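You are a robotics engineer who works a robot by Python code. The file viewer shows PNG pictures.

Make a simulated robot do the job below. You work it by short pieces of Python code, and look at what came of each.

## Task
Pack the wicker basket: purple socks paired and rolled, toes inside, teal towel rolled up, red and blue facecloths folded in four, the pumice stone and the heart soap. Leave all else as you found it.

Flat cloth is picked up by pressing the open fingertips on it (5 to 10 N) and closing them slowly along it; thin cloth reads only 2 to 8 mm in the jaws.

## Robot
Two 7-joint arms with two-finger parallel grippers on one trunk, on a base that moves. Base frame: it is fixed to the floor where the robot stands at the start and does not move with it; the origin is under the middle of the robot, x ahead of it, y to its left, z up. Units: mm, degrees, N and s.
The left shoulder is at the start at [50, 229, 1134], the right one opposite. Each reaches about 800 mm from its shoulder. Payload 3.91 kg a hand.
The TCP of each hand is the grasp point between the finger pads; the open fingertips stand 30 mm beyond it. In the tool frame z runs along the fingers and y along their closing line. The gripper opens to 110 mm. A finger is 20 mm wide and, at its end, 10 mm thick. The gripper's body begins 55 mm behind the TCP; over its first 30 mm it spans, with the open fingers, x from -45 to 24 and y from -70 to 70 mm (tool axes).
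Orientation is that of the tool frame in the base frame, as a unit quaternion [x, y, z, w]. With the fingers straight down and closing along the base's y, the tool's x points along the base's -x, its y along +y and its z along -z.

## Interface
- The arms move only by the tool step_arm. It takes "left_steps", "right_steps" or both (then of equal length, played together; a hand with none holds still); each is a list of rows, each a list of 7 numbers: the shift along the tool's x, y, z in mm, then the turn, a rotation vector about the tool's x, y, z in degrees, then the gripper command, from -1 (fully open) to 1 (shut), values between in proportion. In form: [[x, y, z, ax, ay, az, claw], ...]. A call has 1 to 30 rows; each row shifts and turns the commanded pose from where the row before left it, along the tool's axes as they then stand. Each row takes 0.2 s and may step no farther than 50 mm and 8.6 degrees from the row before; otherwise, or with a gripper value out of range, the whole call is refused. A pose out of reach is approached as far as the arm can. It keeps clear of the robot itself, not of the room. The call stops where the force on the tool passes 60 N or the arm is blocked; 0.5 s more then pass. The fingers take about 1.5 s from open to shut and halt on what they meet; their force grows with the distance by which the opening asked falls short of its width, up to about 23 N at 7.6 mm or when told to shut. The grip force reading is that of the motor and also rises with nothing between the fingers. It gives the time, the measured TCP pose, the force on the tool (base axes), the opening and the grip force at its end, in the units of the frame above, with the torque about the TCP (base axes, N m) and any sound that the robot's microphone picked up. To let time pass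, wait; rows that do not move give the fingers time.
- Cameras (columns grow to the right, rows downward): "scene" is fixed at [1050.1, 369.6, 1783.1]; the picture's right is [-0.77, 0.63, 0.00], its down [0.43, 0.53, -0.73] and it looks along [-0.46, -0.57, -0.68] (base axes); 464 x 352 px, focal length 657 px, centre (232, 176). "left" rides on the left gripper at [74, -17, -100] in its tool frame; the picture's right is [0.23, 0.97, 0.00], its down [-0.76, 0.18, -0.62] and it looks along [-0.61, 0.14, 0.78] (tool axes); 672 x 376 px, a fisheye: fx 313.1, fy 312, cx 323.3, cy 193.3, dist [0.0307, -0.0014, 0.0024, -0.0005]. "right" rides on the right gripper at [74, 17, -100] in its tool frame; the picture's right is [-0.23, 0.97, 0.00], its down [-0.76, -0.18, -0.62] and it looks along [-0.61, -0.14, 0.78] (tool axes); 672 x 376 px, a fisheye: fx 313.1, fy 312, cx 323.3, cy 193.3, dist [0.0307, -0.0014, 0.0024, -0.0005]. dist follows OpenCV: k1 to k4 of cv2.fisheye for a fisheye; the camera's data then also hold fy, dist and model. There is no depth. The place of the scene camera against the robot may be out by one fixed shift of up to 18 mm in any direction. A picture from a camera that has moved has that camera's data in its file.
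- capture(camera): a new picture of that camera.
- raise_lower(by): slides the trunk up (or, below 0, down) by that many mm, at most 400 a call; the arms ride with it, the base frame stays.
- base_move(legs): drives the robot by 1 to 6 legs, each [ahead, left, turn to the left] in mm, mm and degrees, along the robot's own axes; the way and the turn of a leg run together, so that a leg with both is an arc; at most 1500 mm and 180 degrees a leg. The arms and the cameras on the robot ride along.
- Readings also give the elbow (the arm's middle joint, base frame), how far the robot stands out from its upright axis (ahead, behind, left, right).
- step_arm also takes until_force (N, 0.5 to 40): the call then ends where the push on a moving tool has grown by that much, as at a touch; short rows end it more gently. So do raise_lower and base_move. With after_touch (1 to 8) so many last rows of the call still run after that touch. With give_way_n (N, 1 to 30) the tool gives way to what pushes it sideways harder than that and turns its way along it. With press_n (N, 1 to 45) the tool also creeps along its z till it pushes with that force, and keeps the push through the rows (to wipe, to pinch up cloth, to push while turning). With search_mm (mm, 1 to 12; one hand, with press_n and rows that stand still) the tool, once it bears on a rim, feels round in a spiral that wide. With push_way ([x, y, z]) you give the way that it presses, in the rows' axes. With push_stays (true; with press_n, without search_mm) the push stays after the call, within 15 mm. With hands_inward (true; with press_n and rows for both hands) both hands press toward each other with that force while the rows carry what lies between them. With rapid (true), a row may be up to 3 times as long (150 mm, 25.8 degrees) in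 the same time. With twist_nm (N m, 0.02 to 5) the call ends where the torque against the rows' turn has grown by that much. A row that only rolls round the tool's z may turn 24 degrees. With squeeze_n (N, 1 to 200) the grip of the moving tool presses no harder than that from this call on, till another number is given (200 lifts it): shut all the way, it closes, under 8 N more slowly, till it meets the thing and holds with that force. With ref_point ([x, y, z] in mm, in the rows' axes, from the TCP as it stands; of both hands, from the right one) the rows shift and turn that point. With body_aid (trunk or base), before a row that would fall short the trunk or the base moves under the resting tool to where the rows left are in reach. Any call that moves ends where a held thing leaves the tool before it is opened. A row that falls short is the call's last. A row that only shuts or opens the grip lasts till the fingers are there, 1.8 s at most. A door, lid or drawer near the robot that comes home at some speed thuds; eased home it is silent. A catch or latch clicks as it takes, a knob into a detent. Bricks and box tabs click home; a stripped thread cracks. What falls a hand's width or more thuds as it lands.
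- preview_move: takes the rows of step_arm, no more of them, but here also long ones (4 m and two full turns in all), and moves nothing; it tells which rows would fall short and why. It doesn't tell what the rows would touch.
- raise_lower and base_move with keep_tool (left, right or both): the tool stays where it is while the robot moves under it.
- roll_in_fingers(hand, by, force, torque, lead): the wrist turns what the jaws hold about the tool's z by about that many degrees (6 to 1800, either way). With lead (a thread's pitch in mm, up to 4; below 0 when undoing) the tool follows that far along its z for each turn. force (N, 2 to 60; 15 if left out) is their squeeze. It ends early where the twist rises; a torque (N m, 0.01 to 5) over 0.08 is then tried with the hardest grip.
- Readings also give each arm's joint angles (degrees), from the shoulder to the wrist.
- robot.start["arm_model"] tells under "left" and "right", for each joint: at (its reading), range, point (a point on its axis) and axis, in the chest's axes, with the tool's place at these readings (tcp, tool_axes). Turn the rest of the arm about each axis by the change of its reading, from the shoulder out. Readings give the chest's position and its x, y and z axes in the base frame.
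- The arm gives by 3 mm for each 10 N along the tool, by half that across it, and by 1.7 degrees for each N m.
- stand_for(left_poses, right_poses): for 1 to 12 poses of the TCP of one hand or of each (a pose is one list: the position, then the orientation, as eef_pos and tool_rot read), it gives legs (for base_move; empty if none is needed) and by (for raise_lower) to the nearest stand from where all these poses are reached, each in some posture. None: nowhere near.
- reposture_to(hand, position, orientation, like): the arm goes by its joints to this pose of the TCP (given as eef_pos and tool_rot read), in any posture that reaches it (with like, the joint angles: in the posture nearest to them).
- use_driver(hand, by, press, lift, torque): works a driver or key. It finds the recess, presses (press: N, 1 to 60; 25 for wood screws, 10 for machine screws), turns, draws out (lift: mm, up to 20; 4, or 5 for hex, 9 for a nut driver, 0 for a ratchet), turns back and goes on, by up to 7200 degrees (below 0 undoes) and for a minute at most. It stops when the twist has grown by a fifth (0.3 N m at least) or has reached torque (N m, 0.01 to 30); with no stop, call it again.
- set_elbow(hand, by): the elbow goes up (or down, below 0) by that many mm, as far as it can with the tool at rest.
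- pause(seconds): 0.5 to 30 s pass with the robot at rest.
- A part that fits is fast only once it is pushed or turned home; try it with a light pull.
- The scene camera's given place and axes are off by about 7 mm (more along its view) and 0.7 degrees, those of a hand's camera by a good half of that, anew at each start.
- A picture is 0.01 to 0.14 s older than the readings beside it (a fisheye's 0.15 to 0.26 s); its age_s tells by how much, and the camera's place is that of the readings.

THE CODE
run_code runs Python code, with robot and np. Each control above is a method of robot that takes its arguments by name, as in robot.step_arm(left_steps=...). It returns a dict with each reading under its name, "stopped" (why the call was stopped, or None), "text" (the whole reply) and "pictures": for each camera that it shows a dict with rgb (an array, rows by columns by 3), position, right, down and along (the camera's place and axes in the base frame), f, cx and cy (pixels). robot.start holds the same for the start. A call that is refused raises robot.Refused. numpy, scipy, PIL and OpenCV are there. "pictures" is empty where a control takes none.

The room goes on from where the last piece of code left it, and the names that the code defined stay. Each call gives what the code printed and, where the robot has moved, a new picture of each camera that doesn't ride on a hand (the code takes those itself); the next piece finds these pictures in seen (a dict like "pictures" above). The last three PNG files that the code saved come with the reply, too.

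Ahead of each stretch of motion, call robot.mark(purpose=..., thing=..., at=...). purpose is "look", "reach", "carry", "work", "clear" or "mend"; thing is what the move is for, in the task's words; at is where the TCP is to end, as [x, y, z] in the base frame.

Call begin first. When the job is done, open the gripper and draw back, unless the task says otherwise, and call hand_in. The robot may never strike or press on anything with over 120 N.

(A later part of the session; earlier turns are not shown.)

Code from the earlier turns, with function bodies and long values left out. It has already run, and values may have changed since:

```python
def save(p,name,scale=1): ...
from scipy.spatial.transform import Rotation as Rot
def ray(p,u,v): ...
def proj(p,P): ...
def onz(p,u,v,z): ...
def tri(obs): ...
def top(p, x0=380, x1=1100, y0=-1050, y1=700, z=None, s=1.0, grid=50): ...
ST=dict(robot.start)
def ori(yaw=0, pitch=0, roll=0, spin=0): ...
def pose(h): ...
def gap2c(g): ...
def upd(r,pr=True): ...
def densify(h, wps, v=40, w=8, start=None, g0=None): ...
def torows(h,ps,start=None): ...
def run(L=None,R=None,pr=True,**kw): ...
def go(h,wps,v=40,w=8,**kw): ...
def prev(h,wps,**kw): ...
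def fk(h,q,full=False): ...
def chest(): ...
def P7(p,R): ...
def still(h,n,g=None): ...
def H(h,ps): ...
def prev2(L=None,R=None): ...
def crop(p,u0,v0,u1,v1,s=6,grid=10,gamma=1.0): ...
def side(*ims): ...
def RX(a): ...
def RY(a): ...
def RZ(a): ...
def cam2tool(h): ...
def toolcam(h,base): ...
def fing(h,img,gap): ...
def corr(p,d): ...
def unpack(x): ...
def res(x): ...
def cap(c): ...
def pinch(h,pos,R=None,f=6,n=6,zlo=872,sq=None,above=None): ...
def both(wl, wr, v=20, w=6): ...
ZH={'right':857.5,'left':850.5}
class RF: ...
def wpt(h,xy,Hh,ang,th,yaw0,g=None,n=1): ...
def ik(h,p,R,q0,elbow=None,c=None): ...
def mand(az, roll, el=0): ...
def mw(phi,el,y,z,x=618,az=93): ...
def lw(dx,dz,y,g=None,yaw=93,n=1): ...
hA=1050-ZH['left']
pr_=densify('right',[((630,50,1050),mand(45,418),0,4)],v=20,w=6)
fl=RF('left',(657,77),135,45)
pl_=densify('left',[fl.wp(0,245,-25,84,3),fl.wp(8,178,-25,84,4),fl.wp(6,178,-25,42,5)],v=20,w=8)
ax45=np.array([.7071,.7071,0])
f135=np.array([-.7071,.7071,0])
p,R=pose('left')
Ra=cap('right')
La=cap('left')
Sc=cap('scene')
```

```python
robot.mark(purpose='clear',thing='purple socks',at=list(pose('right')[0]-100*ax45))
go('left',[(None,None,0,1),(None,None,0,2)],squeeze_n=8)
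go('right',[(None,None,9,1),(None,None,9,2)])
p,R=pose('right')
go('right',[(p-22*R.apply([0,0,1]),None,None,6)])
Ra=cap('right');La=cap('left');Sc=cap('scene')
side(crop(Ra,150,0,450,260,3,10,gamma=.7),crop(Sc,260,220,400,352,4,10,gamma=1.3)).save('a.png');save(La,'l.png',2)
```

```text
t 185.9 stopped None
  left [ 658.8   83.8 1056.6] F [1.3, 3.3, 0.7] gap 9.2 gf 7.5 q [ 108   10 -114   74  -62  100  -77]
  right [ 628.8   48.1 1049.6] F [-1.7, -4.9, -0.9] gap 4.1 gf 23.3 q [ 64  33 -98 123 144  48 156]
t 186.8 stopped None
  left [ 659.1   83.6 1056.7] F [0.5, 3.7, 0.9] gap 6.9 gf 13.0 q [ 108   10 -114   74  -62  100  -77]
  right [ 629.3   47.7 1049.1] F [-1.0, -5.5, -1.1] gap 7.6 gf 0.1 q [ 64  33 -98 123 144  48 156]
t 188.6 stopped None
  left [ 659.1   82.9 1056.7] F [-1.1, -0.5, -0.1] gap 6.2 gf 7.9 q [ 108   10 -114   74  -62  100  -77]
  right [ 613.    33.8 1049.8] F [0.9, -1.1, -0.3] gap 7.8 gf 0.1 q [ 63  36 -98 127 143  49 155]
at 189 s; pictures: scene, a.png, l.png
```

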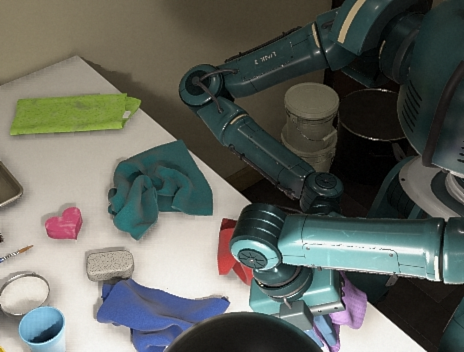

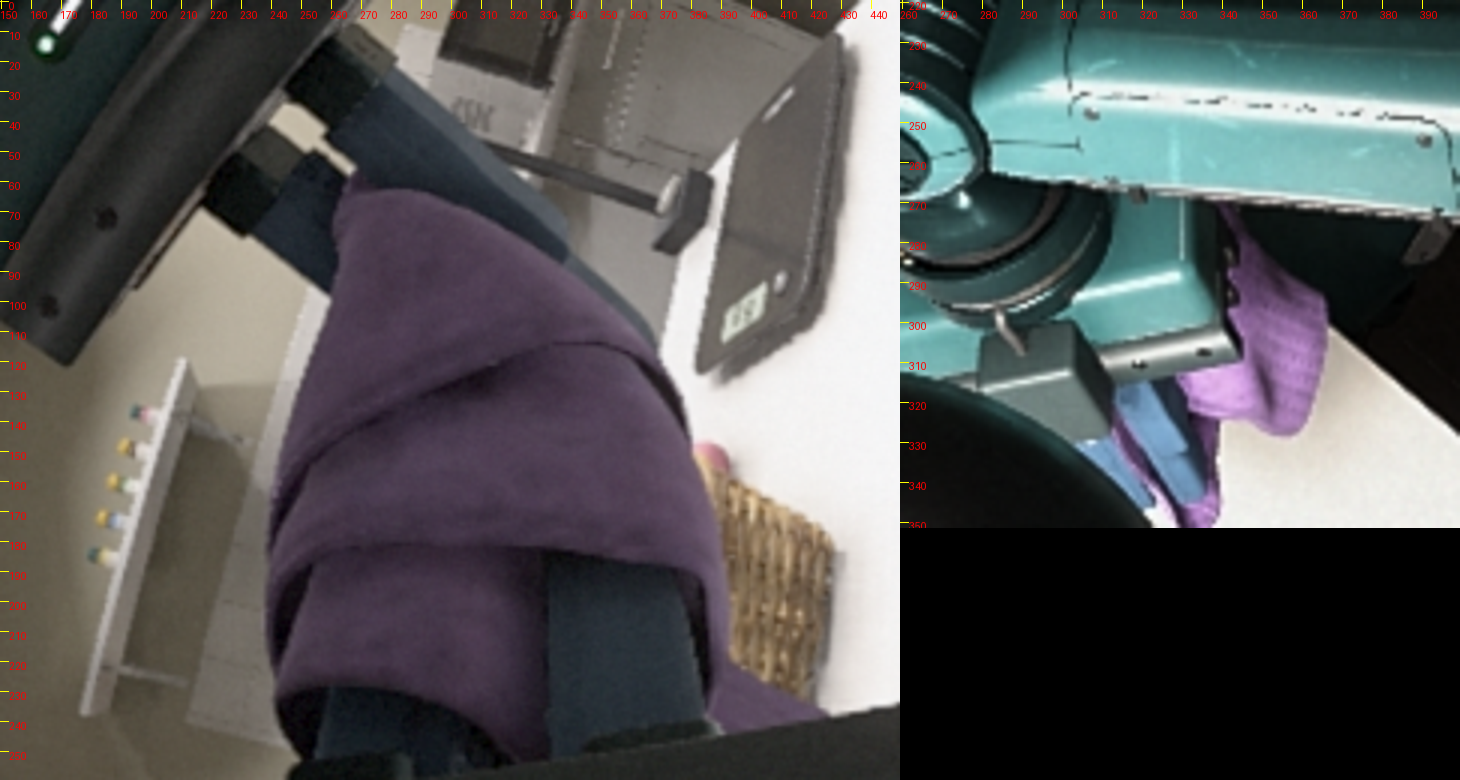

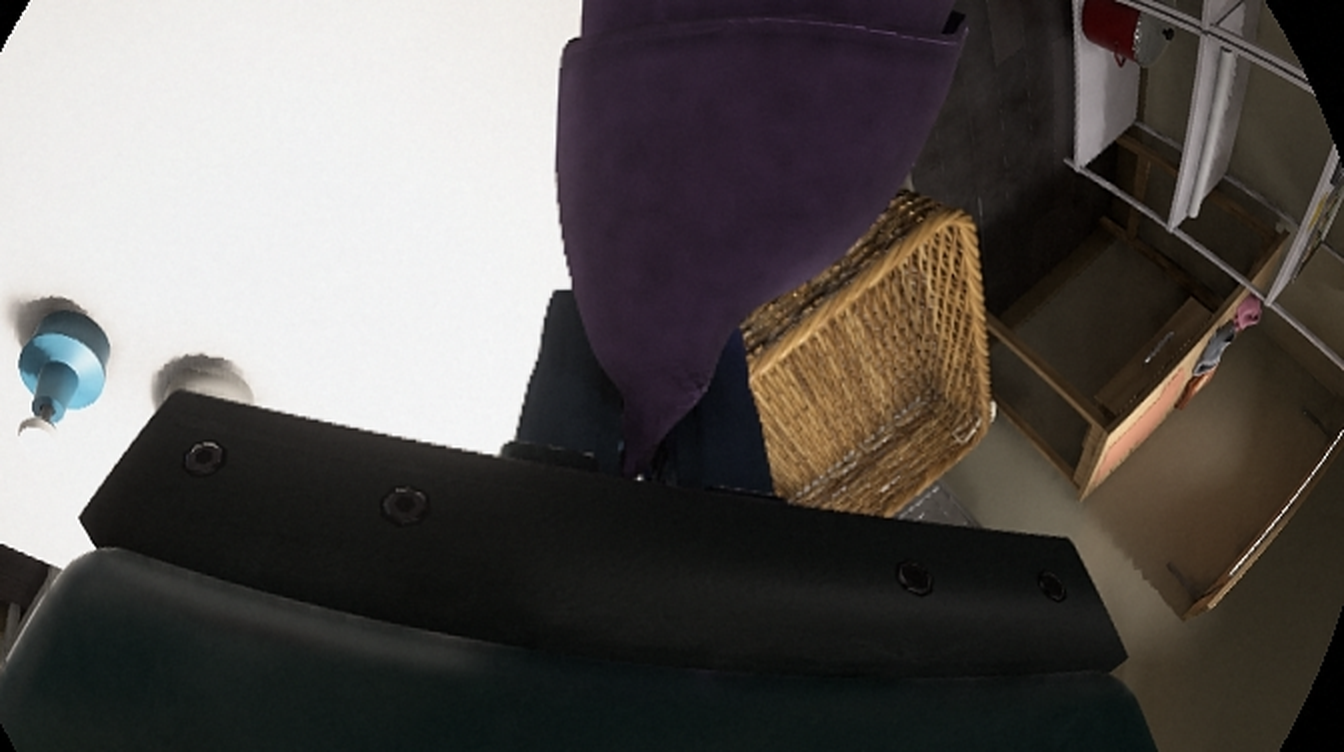

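```python
p,R=pose('right')
robot.mark(purpose='mend',thing='purple socks',at=list(p+21*R.apply([0,0,1])))
go('right',[(p+21*R.apply([0,0,1]),None,None,6)])
Ra=cap('right')
go('left',[(None,None,50,3),(None,None,50,1)])
Rb=cap('right');La=cap('left')
side(crop(Ra,200,0,450,260,3,10,gamma=.7),crop(Rb,200,0,450,260,3,10,gamma=.7)).save('a.png');save(La,'l.png',2)
p,R=pose('right');pl,Rl=pose('left')
tip=p+30*R.apply([0,0,1]);print('right tip in left tool',Rl.inv().apply(tip-pl).round(1))
```

```text
t 190.2 stopped None
  left [ 660.1   83.8 1056.6] F [2.1, 2.1, 0.1] gap 6.2 gf 7.1 q [ 108   10 -114   74  -62  100  -77]
  right [ 627.1   47.9 1049.4] F [-2.5, -3.8, -0.1] gap 8.1 gf 0.1 q [ 63  34 -97 123 144  48 155]
t 191.8 stopped None
  left [ 659.    82.4 1056.5] F [0.1, 0.4, -0.1] gap 50.1 gf 0.1 q [ 108   10 -114   74  -62  100  -77]
  right [ 627.9   48.2 1049.7] F [-0.5, -2.0, 0.1] gap 8.1 gf 0.1 q [ 63  34 -97 123 144  47 155]
right tip in left tool [16.3 -4.8  4.9]
at 192 s; pictures: scene, a.png, l.png
```

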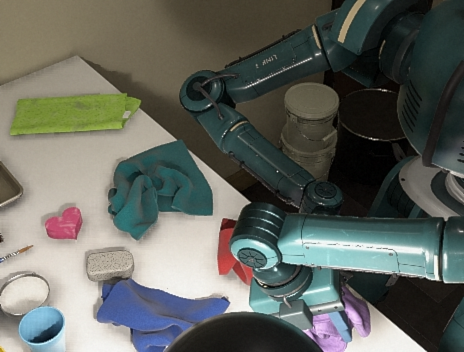

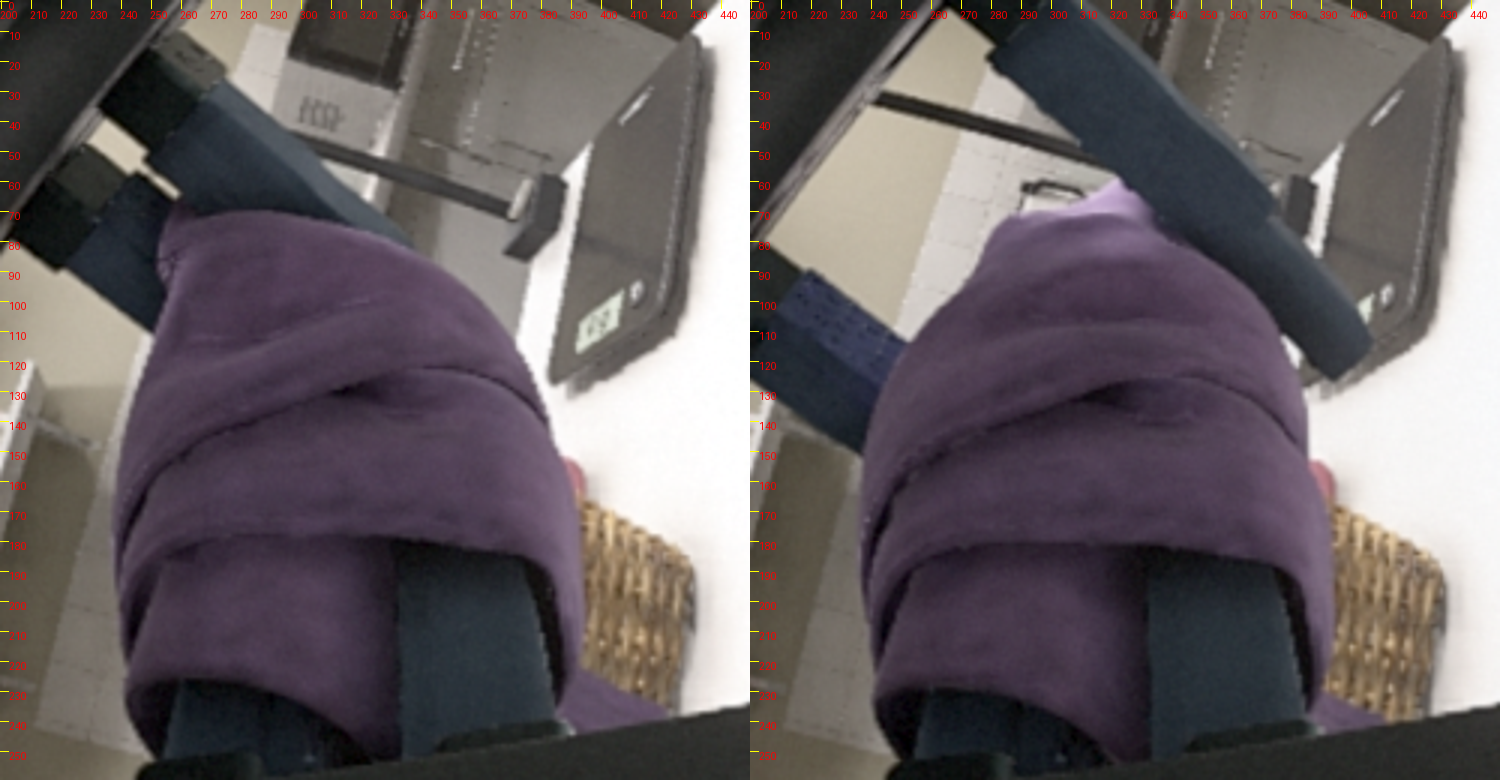

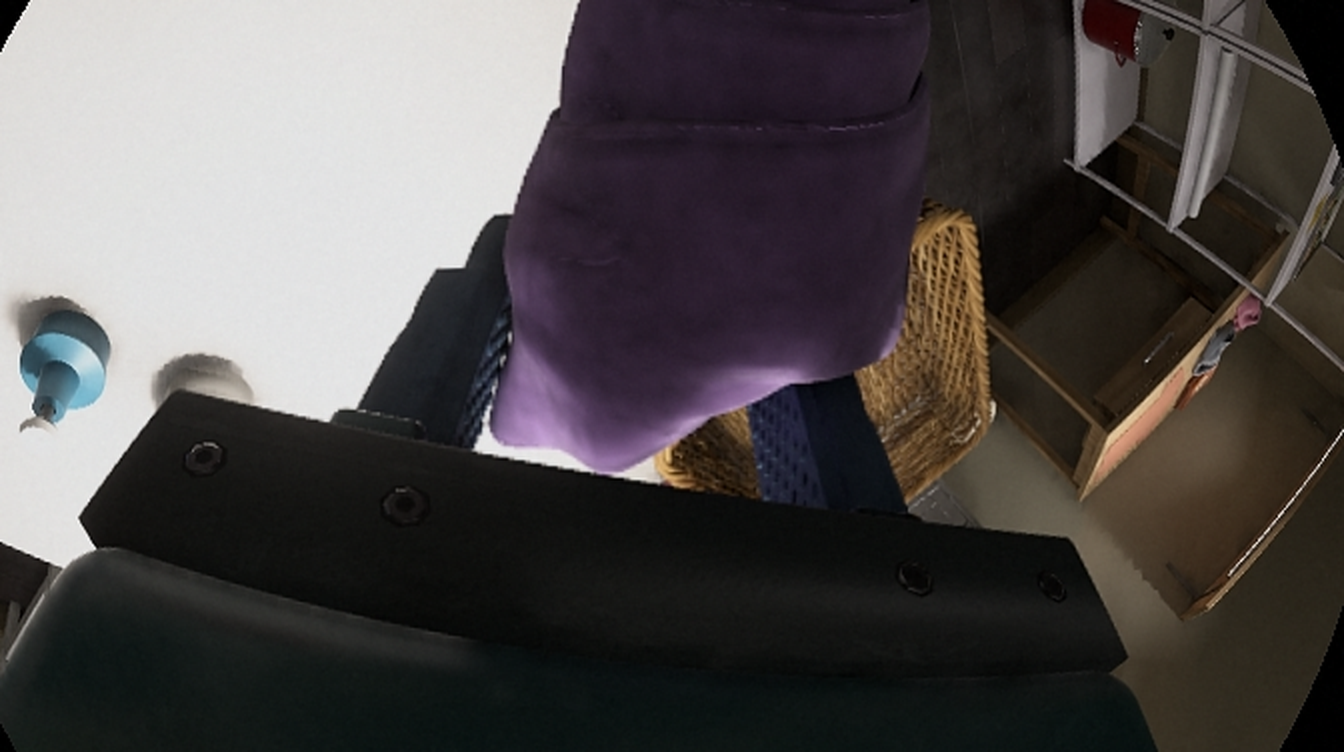

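```python
pl,Rl=pose('left')
ps=densify('left',[(None,None,70,2),(pl+Rl.apply([33,0,0]),None,70,4)])
if prev2(ps):
    run(ps)
    go('left',[(None,None,44,3)],pr=False)
    go('left',[(None,None,0,1),(None,None,0,3)],squeeze_n=4)
    Rb=cap('right');La=cap('left')
    crop(Rb,200,0,450,260,3,10,gamma=.7).save('a.png');save(La,'l.png',2)
```

```text
PREV every row is in reach
t 194.2 stopped None
  left [ 635.8   59.1 1056.7] F [0.0, 0.7, 0.1] gap 70.2 gf 0.1 q [ 108    8 -113   78  -60   99  -72]
  right [ 627.8   48.  1049.6] F [-0.4, -2.3, -0.1] gap 8.1 gf 0.0 q [ 63  34 -97 123 144  47 155]
t 197.7 stopped None
  left [ 634.6   61.  1057. ] F [-2.3, 3.9, 2.0] gap 50.6 gf 5.1 q [ 108    8 -113   78  -60   99  -72]
  right [ 629.5   46.7 1048.6] F [1.8, -5.8, -2.3] gap 6.4 gf 0.1 q [ 63  34 -97 123 144  47 155]
at 198 s; pictures: scene, a.png, l.png
```

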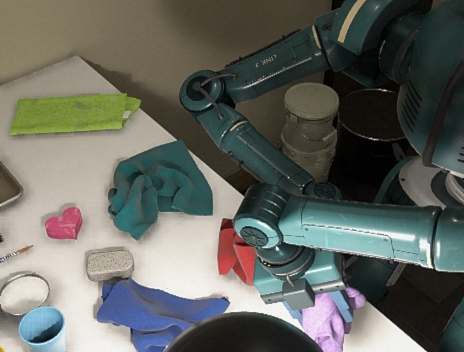

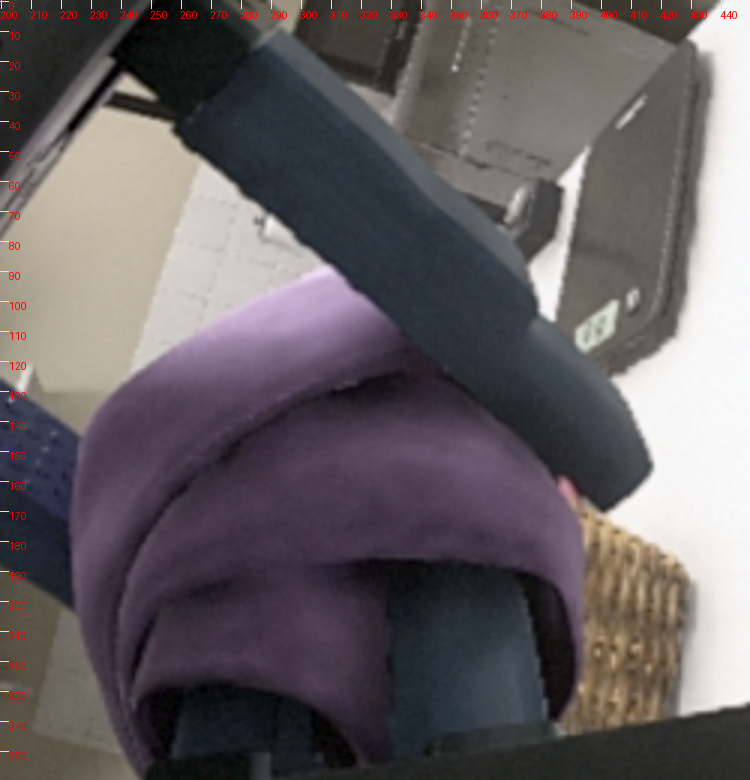

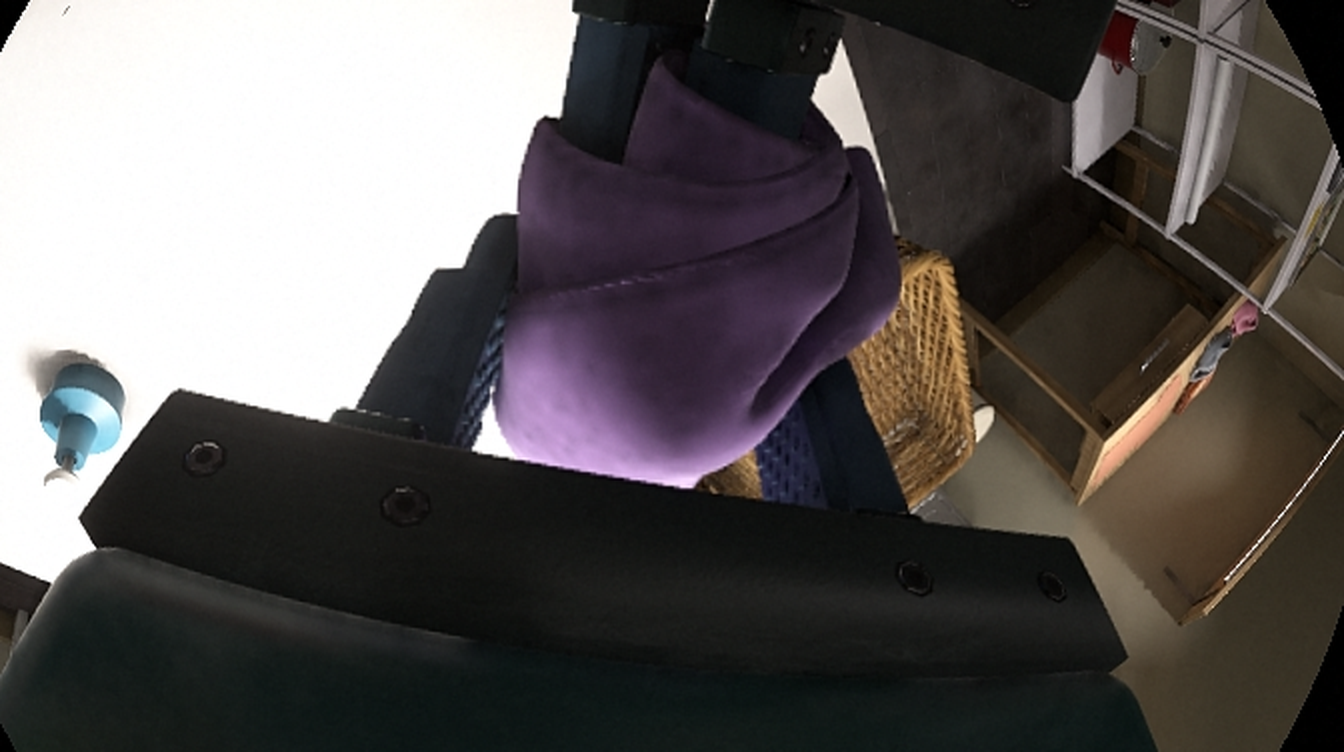

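```python
pl,Rl=pose('left')
go('left',[(pl+Rl.apply([0,4.5,0]),None,0,2),(None,None,0,2)])
p,R=pose('right')
robot.mark(purpose='clear',thing='purple socks',at=list(p-100*ax45))
go('right',[(p-14*R.apply([0,0,1]),None,10,5)])
Rb=cap('right');La=cap('left')
crop(Rb,200,0,450,260,3,10,gamma=.7).save('a.png');save(La,'l.png',2)
```

```text
t 198.6 stopped None
  left [ 633.2   62.8 1058. ] F [0.3, 0.9, -0.1] gap 50.6 gf 6.0 q [ 108    9 -113   79  -60   99  -71]
  right [ 628.2   48.5 1049.8] F [-0.6, -3.0, -0.4] gap 6.2 gf 0.0 q [ 63  34 -97 123 144  47 155]
t 200.0 stopped None
  left [ 632.4   62.3 1057.7] F [-0.8, -2.4, -0.6] gap 46.7 gf 1.6 q [ 108    9 -113   80  -60   99  -71]
  right [ 618.3   39.6 1050.4] F [1.1, 0.7, 0.8] gap 8.7 gf 0.1 q [ 63  35 -98 125 143  48 156]
at 200 s; pictures: scene, a.png, l.png
```

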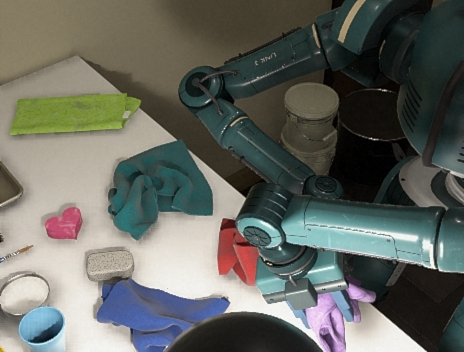

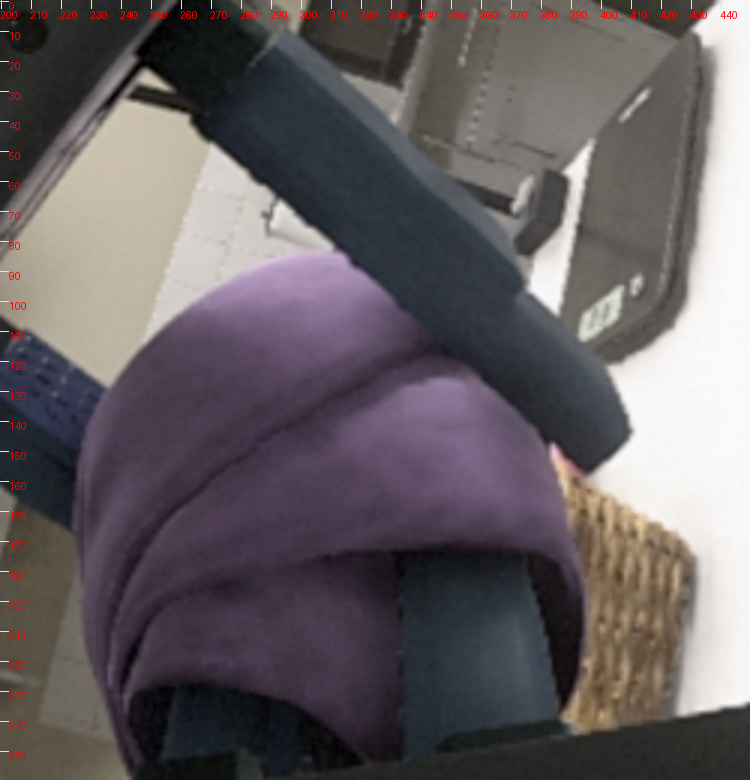

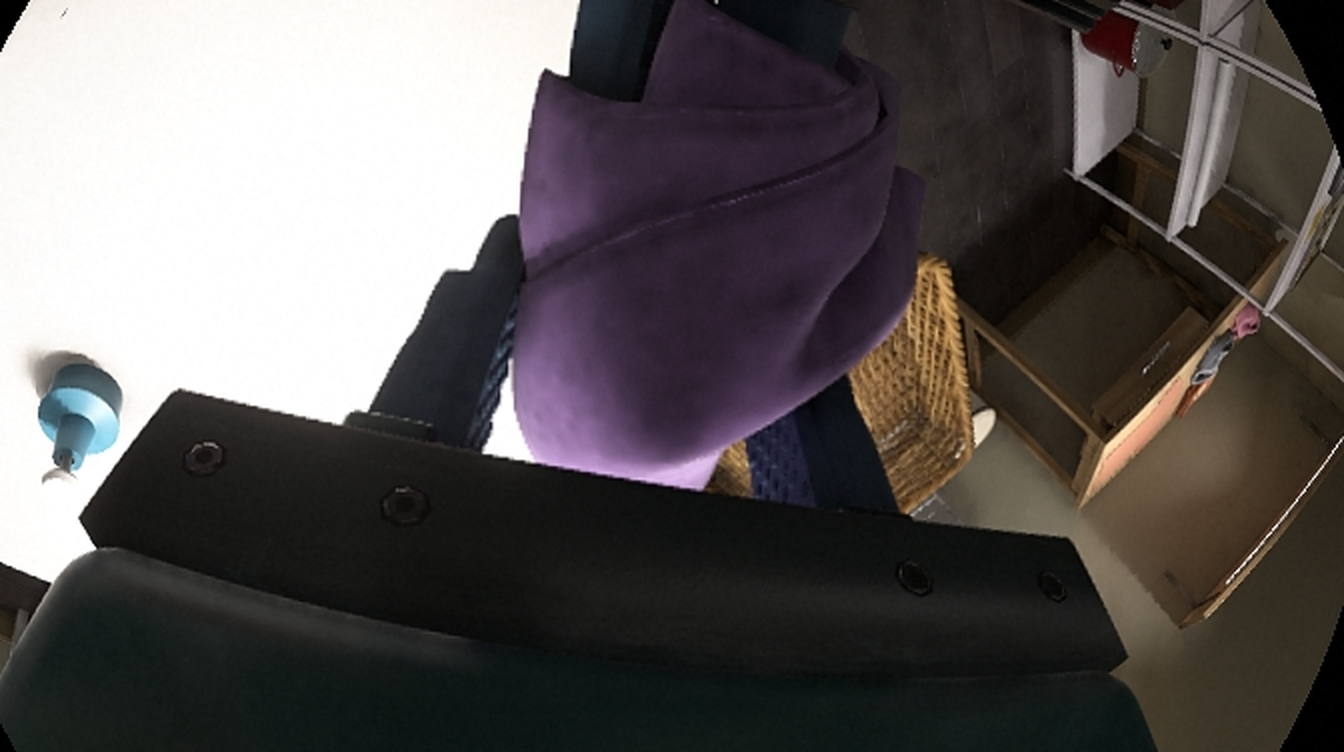

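```python
pl,Rl=pose('left');p,R=pose('right');tip=p+30*R.apply([0,0,1]);print('tip',Rl.inv().apply(tip-pl).round(1))
dx=13-Rl.inv().apply(tip-pl)[0]
robot.mark(purpose='mend',thing='purple socks',at=list(p))
pl_=densify('left',[(None,None,62,2),(pl+Rl.apply([-dx,0,0]),None,62,3),(None,None,62,2),(None,None,30,4)])
pr_=densify('right',[(None,None,16,2),(None,None,16,5),(None,None,8,1),(None,None,8,3)])
run(pl_,pr_,squeeze_n=200)
go('left',[(None,None,0,1),(None,None,0,3)],squeeze_n=10)
Ra=cap('right')
p,R=pose('right')
go('right',[(p,R*Rot.from_euler('z',-40,degrees=True),8,6)])
Rb=cap('right');La=cap('left')
side(crop(Ra,200,0,450,260,3,10,gamma=.7),crop(Rb,200,0,450,260,3,10,gamma=.7)).save('a.png');save(La,'l.png',2)
```

```text
tip [-3.9 -8.6  3.9]
t 209.1 stopped None
  left [ 645.    74.9 1058.4] F [1.9, 0.5, -0.6] gap 27.6 gf 1.3 q [ 108   10 -113   78  -61  100  -74]
  right [ 617.9   38.2 1049.7] F [-2.1, -1.8, 0.5] gap 7.6 gf 0.0 q [ 63  36 -98 125 143  48 156]
t 211.5 stopped None
  left [ 645.3   75.2 1058. ] F [4.4, 1.3, 0.0] gap 9.2 gf 8.8 q [ 108   10 -113   78  -62  100  -74]
  right [ 616.9   37.7 1049.7] F [-4.6, -2.7, 0.6] gap 7.8 gf 0.1 q [ 63  36 -98 126 142  48 156]
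t 213.3 stopped None
  left [ 645.1   75.4 1058. ] F [2.6, 2.6, -0.1] gap 8.3 gf 8.3 q [ 108   10 -113   78  -62  100  -73]
  right [ 618.1   37.5 1049.3] F [-2.6, -4.1, 0.2] gap 8.3 gf 0.0 q [  74   34 -110  125  141   54  126]
at 213 s; pictures: scene, a.png, l.png
```

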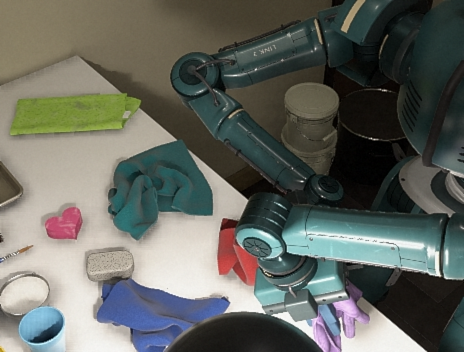

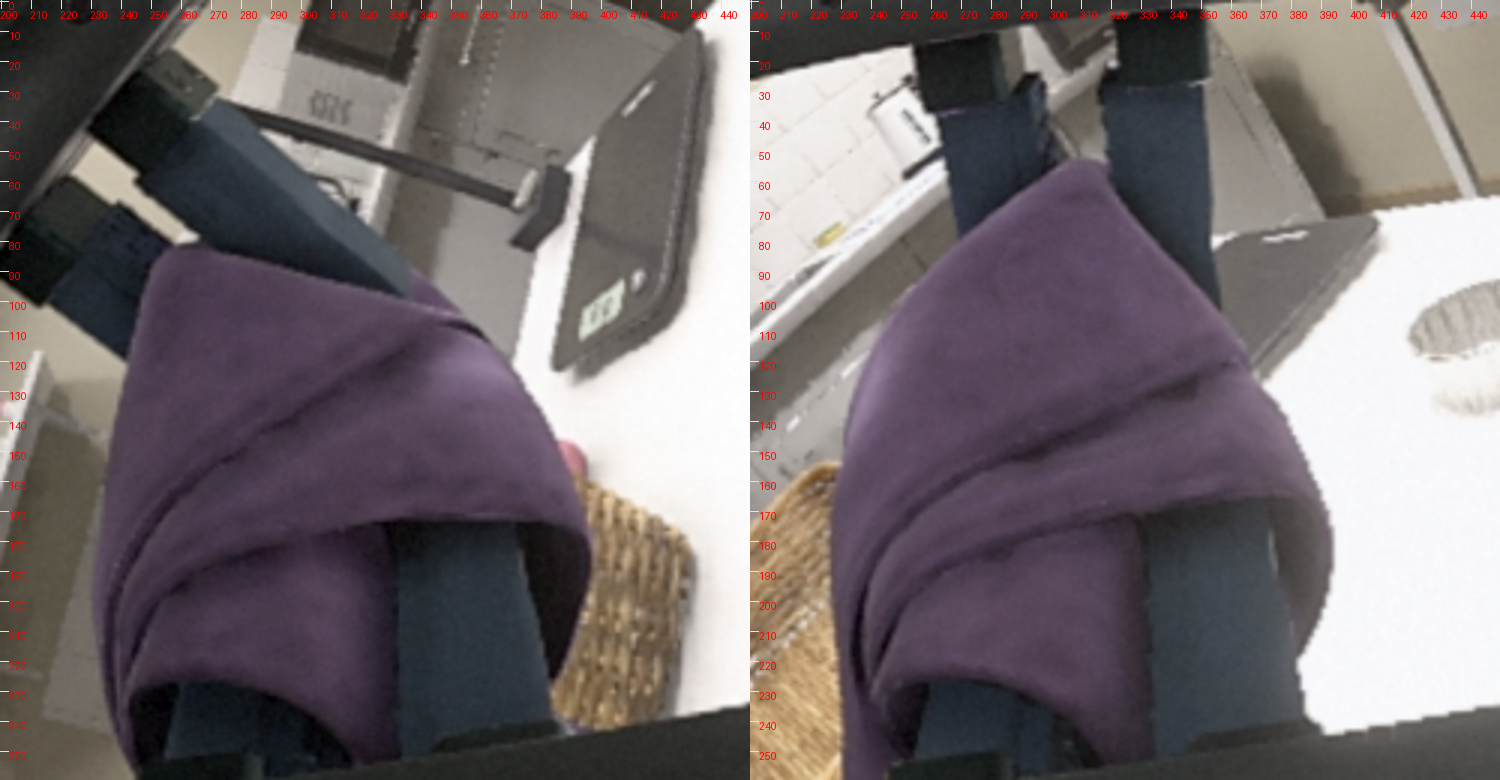

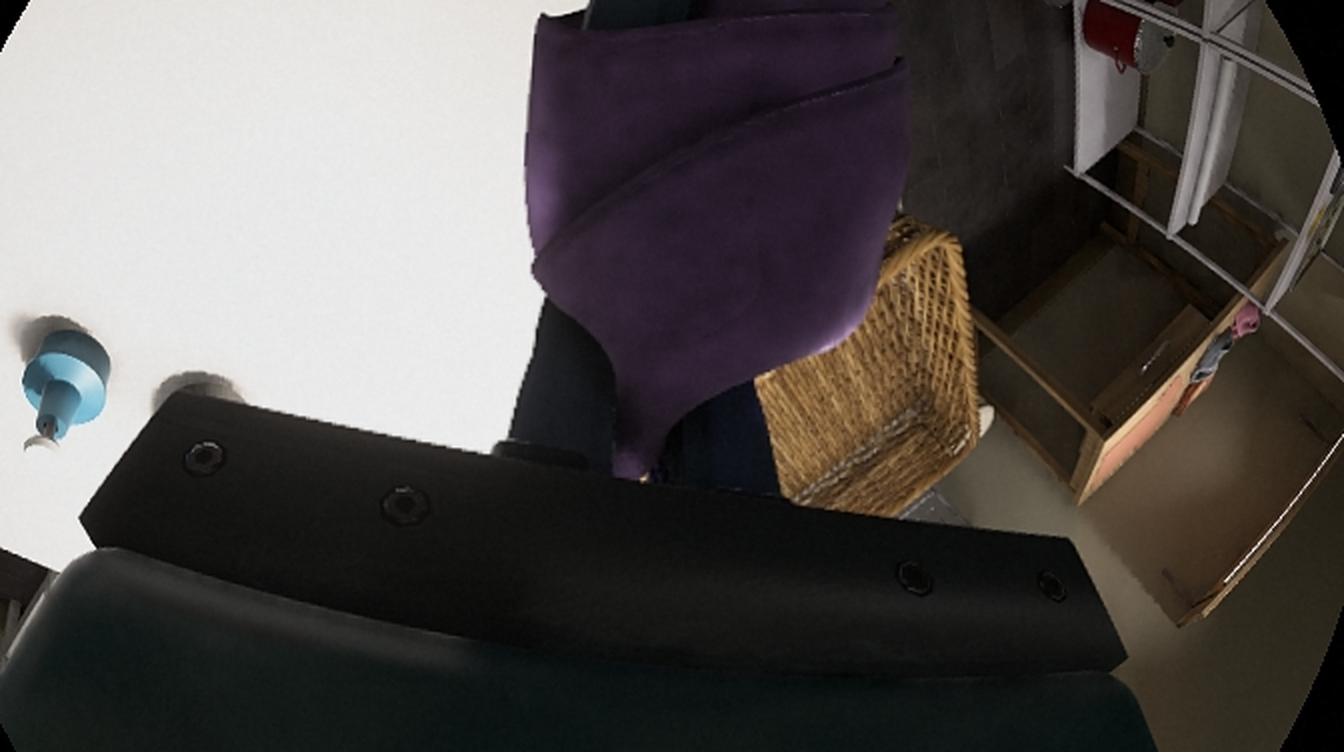

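```python
p,R=pose('right')
robot.mark(purpose='clear',thing='purple socks',at=list(p-100*ax45))
go('right',[(p-13*R.apply([0,0,1]),None,8,5)])
Rc=cap('right');La=cap('left')
side(crop(Rb,200,0,450,260,3,10,gamma=.7),crop(Rc,200,0,450,260,3,10,gamma=.7)).save('a.png');save(La,'l.png',2)
```

```text
t 214.6 stopped None
  left [ 644.2   74.4 1057.8] F [-0.1, -0.2, 0.0] gap 8.1 gf 9.0 q [ 108   10 -113   78  -61  100  -73]
  right [ 609.8   29.3 1049.2] F [0.2, -1.5, 0.1] gap 8.1 gf 0.0 q [  74   35 -110  128  140   54  125]
at 215 s; pictures: scene, a.png, l.png
```

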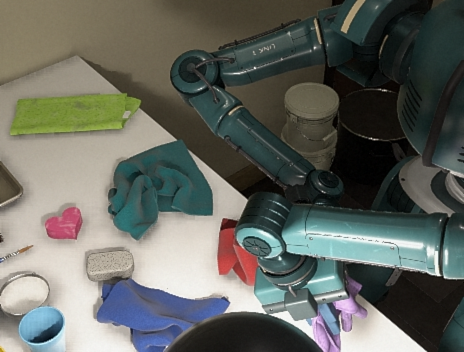

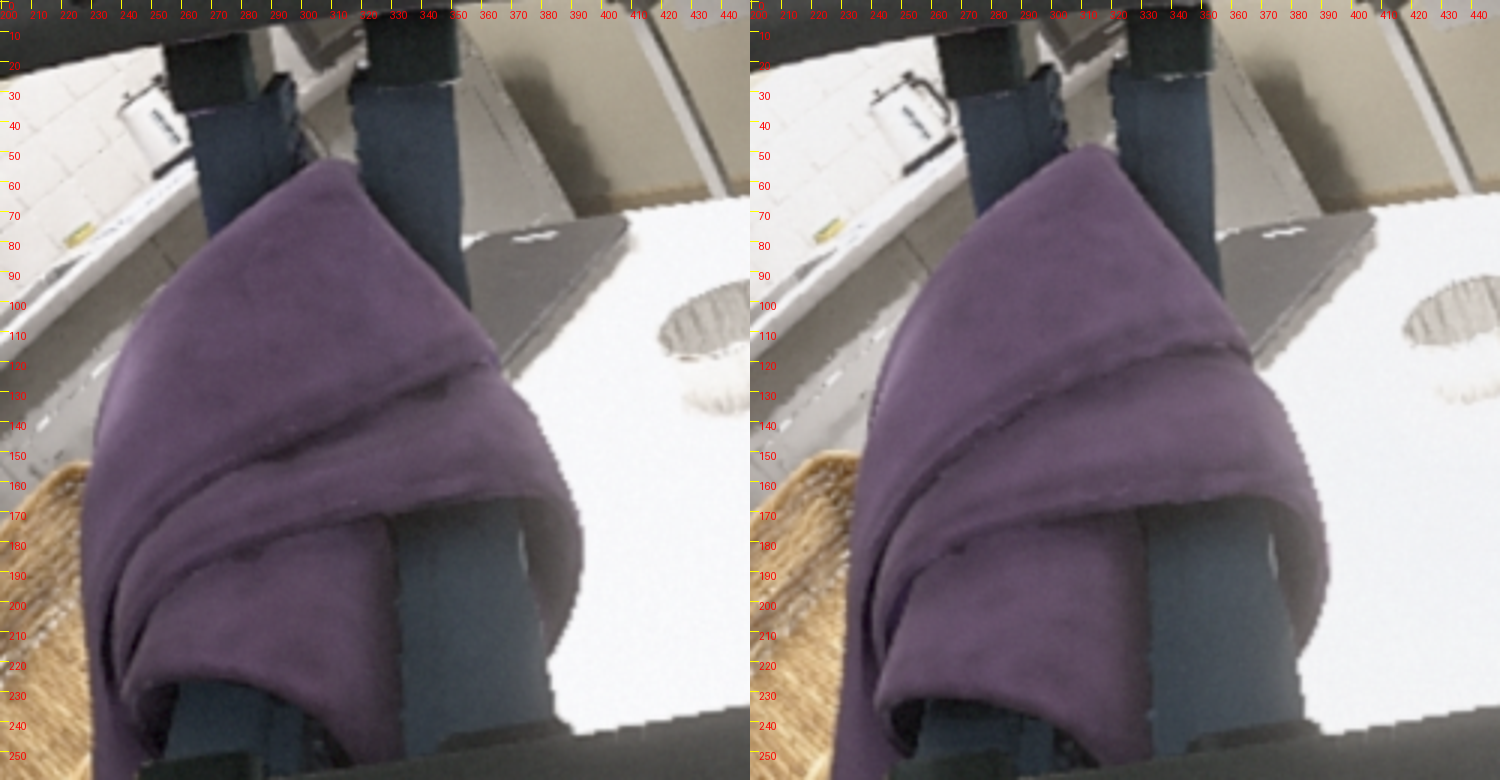

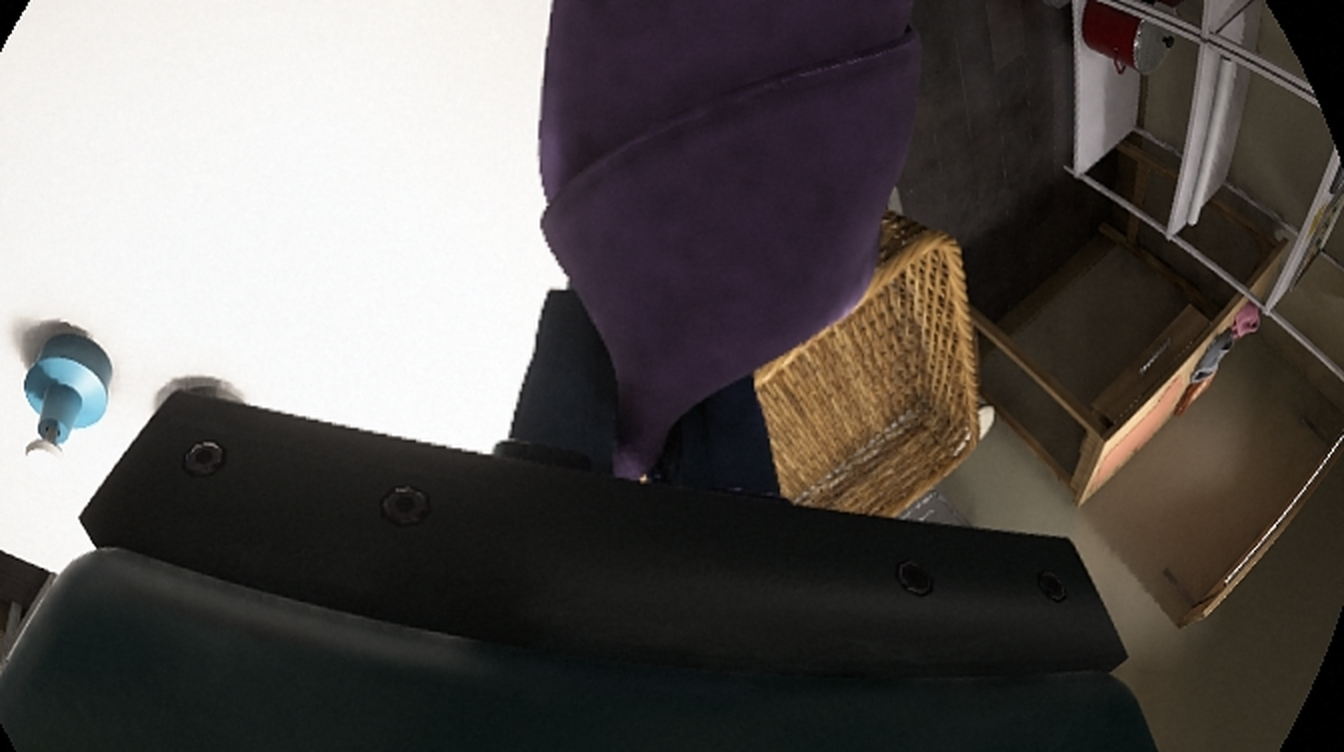

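```python
p,R=pose('right')
go('right',[(p-12*R.apply([0,0,1]),None,8,5)])
Rd=cap('right');La=cap('left')
side(crop(Rc,200,0,450,260,3,10,gamma=.7),crop(Rd,200,0,450,260,3,10,gamma=.7)).save('a.png');save(La,'l.png',2)
```

```text
t 216.4 stopped None
  left [ 644.3   74.5 1057.9] F [-0.1, -0.1, 0.0] gap 8.1 gf 9.0 q [ 108   10 -113   78  -61  100  -73]
  right [ 601.    20.9 1049.9] F [0.3, -1.5, 0.1] gap 8.1 gf 0.0 q [  73   37 -110  130  139   55  125]
at 217 s; pictures: scene, a.png, l.png
```

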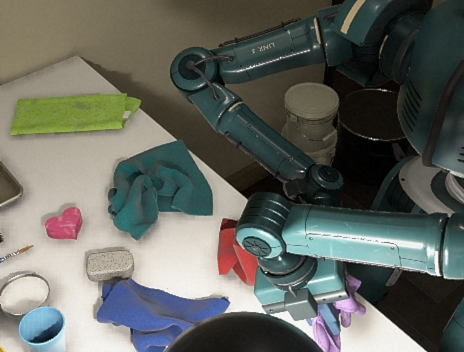

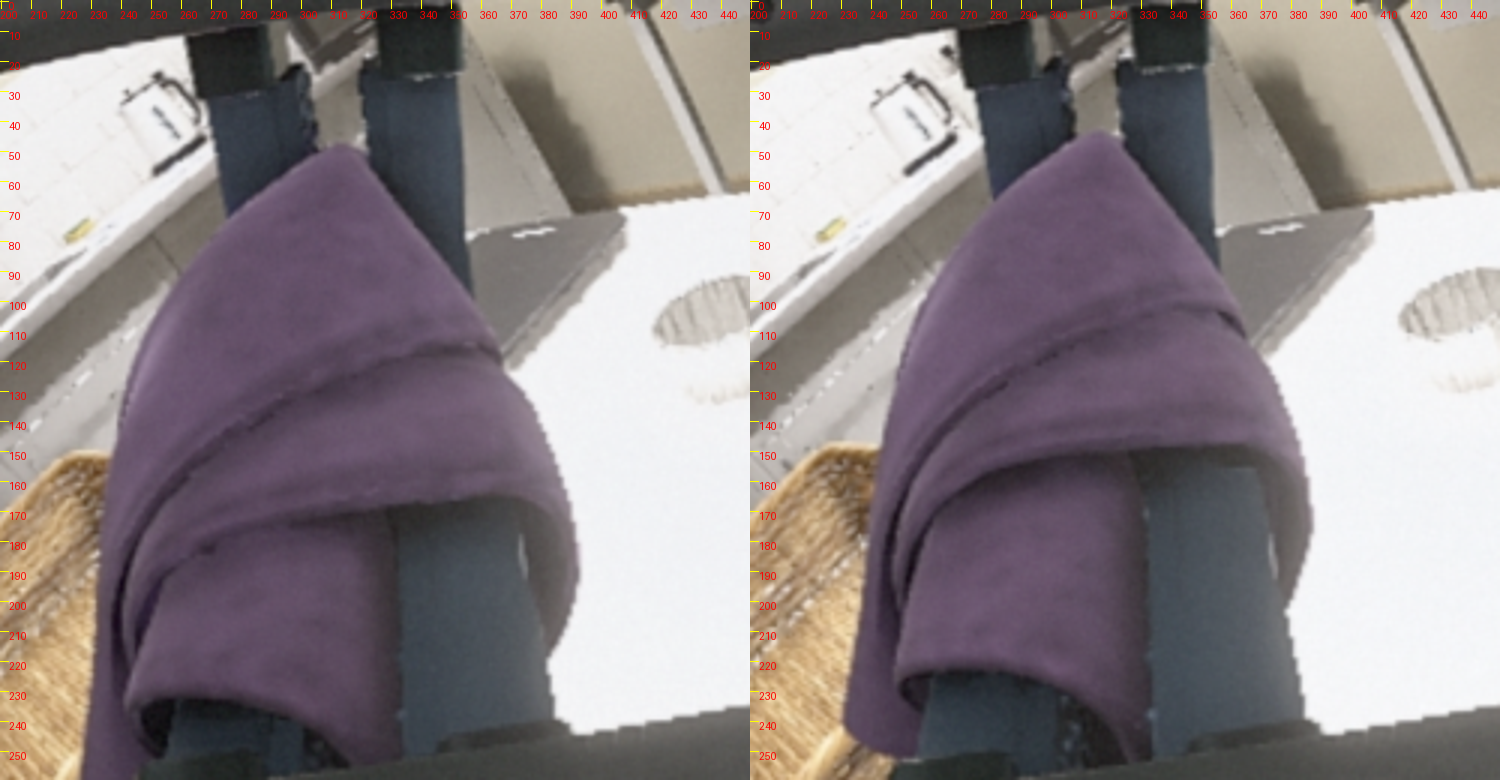

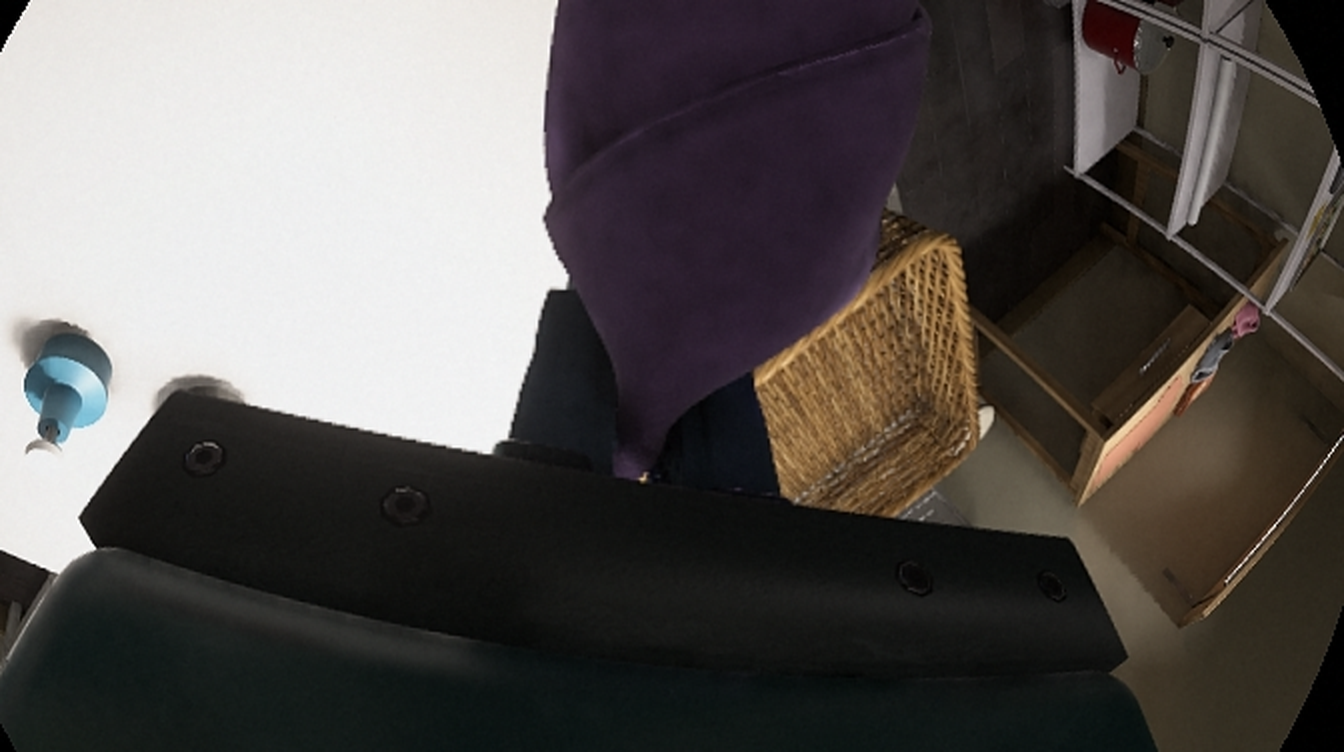

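```python
p,R=pose('right')
go('right',[(None,None,14,2),(p-12*R.apply([0,0,1]),R*Rot.from_euler('z',-25,degrees=True),14,5)],squeeze_n=200)
Re=cap('right');La=cap('left')
side(crop(Rd,200,0,450,260,3,10,gamma=.7),crop(Re,200,0,450,260,3,10,gamma=.7)).save('a.png');save(La,'l.png',2)
```

```text
t 218.7 stopped None
  left [ 644.3   74.6 1057.9] F [-0.1, 0.1, -0.2] gap 8.1 gf 7.8 q [ 108   10 -113   78  -61  100  -73]
  right [ 592.1   12.5 1049.4] F [0.1, -1.8, 0.2] gap 14.0 gf 0.1 q [  79   37 -118  132  138   59  105]
at 219 s; pictures: scene, a.png, l.png
```

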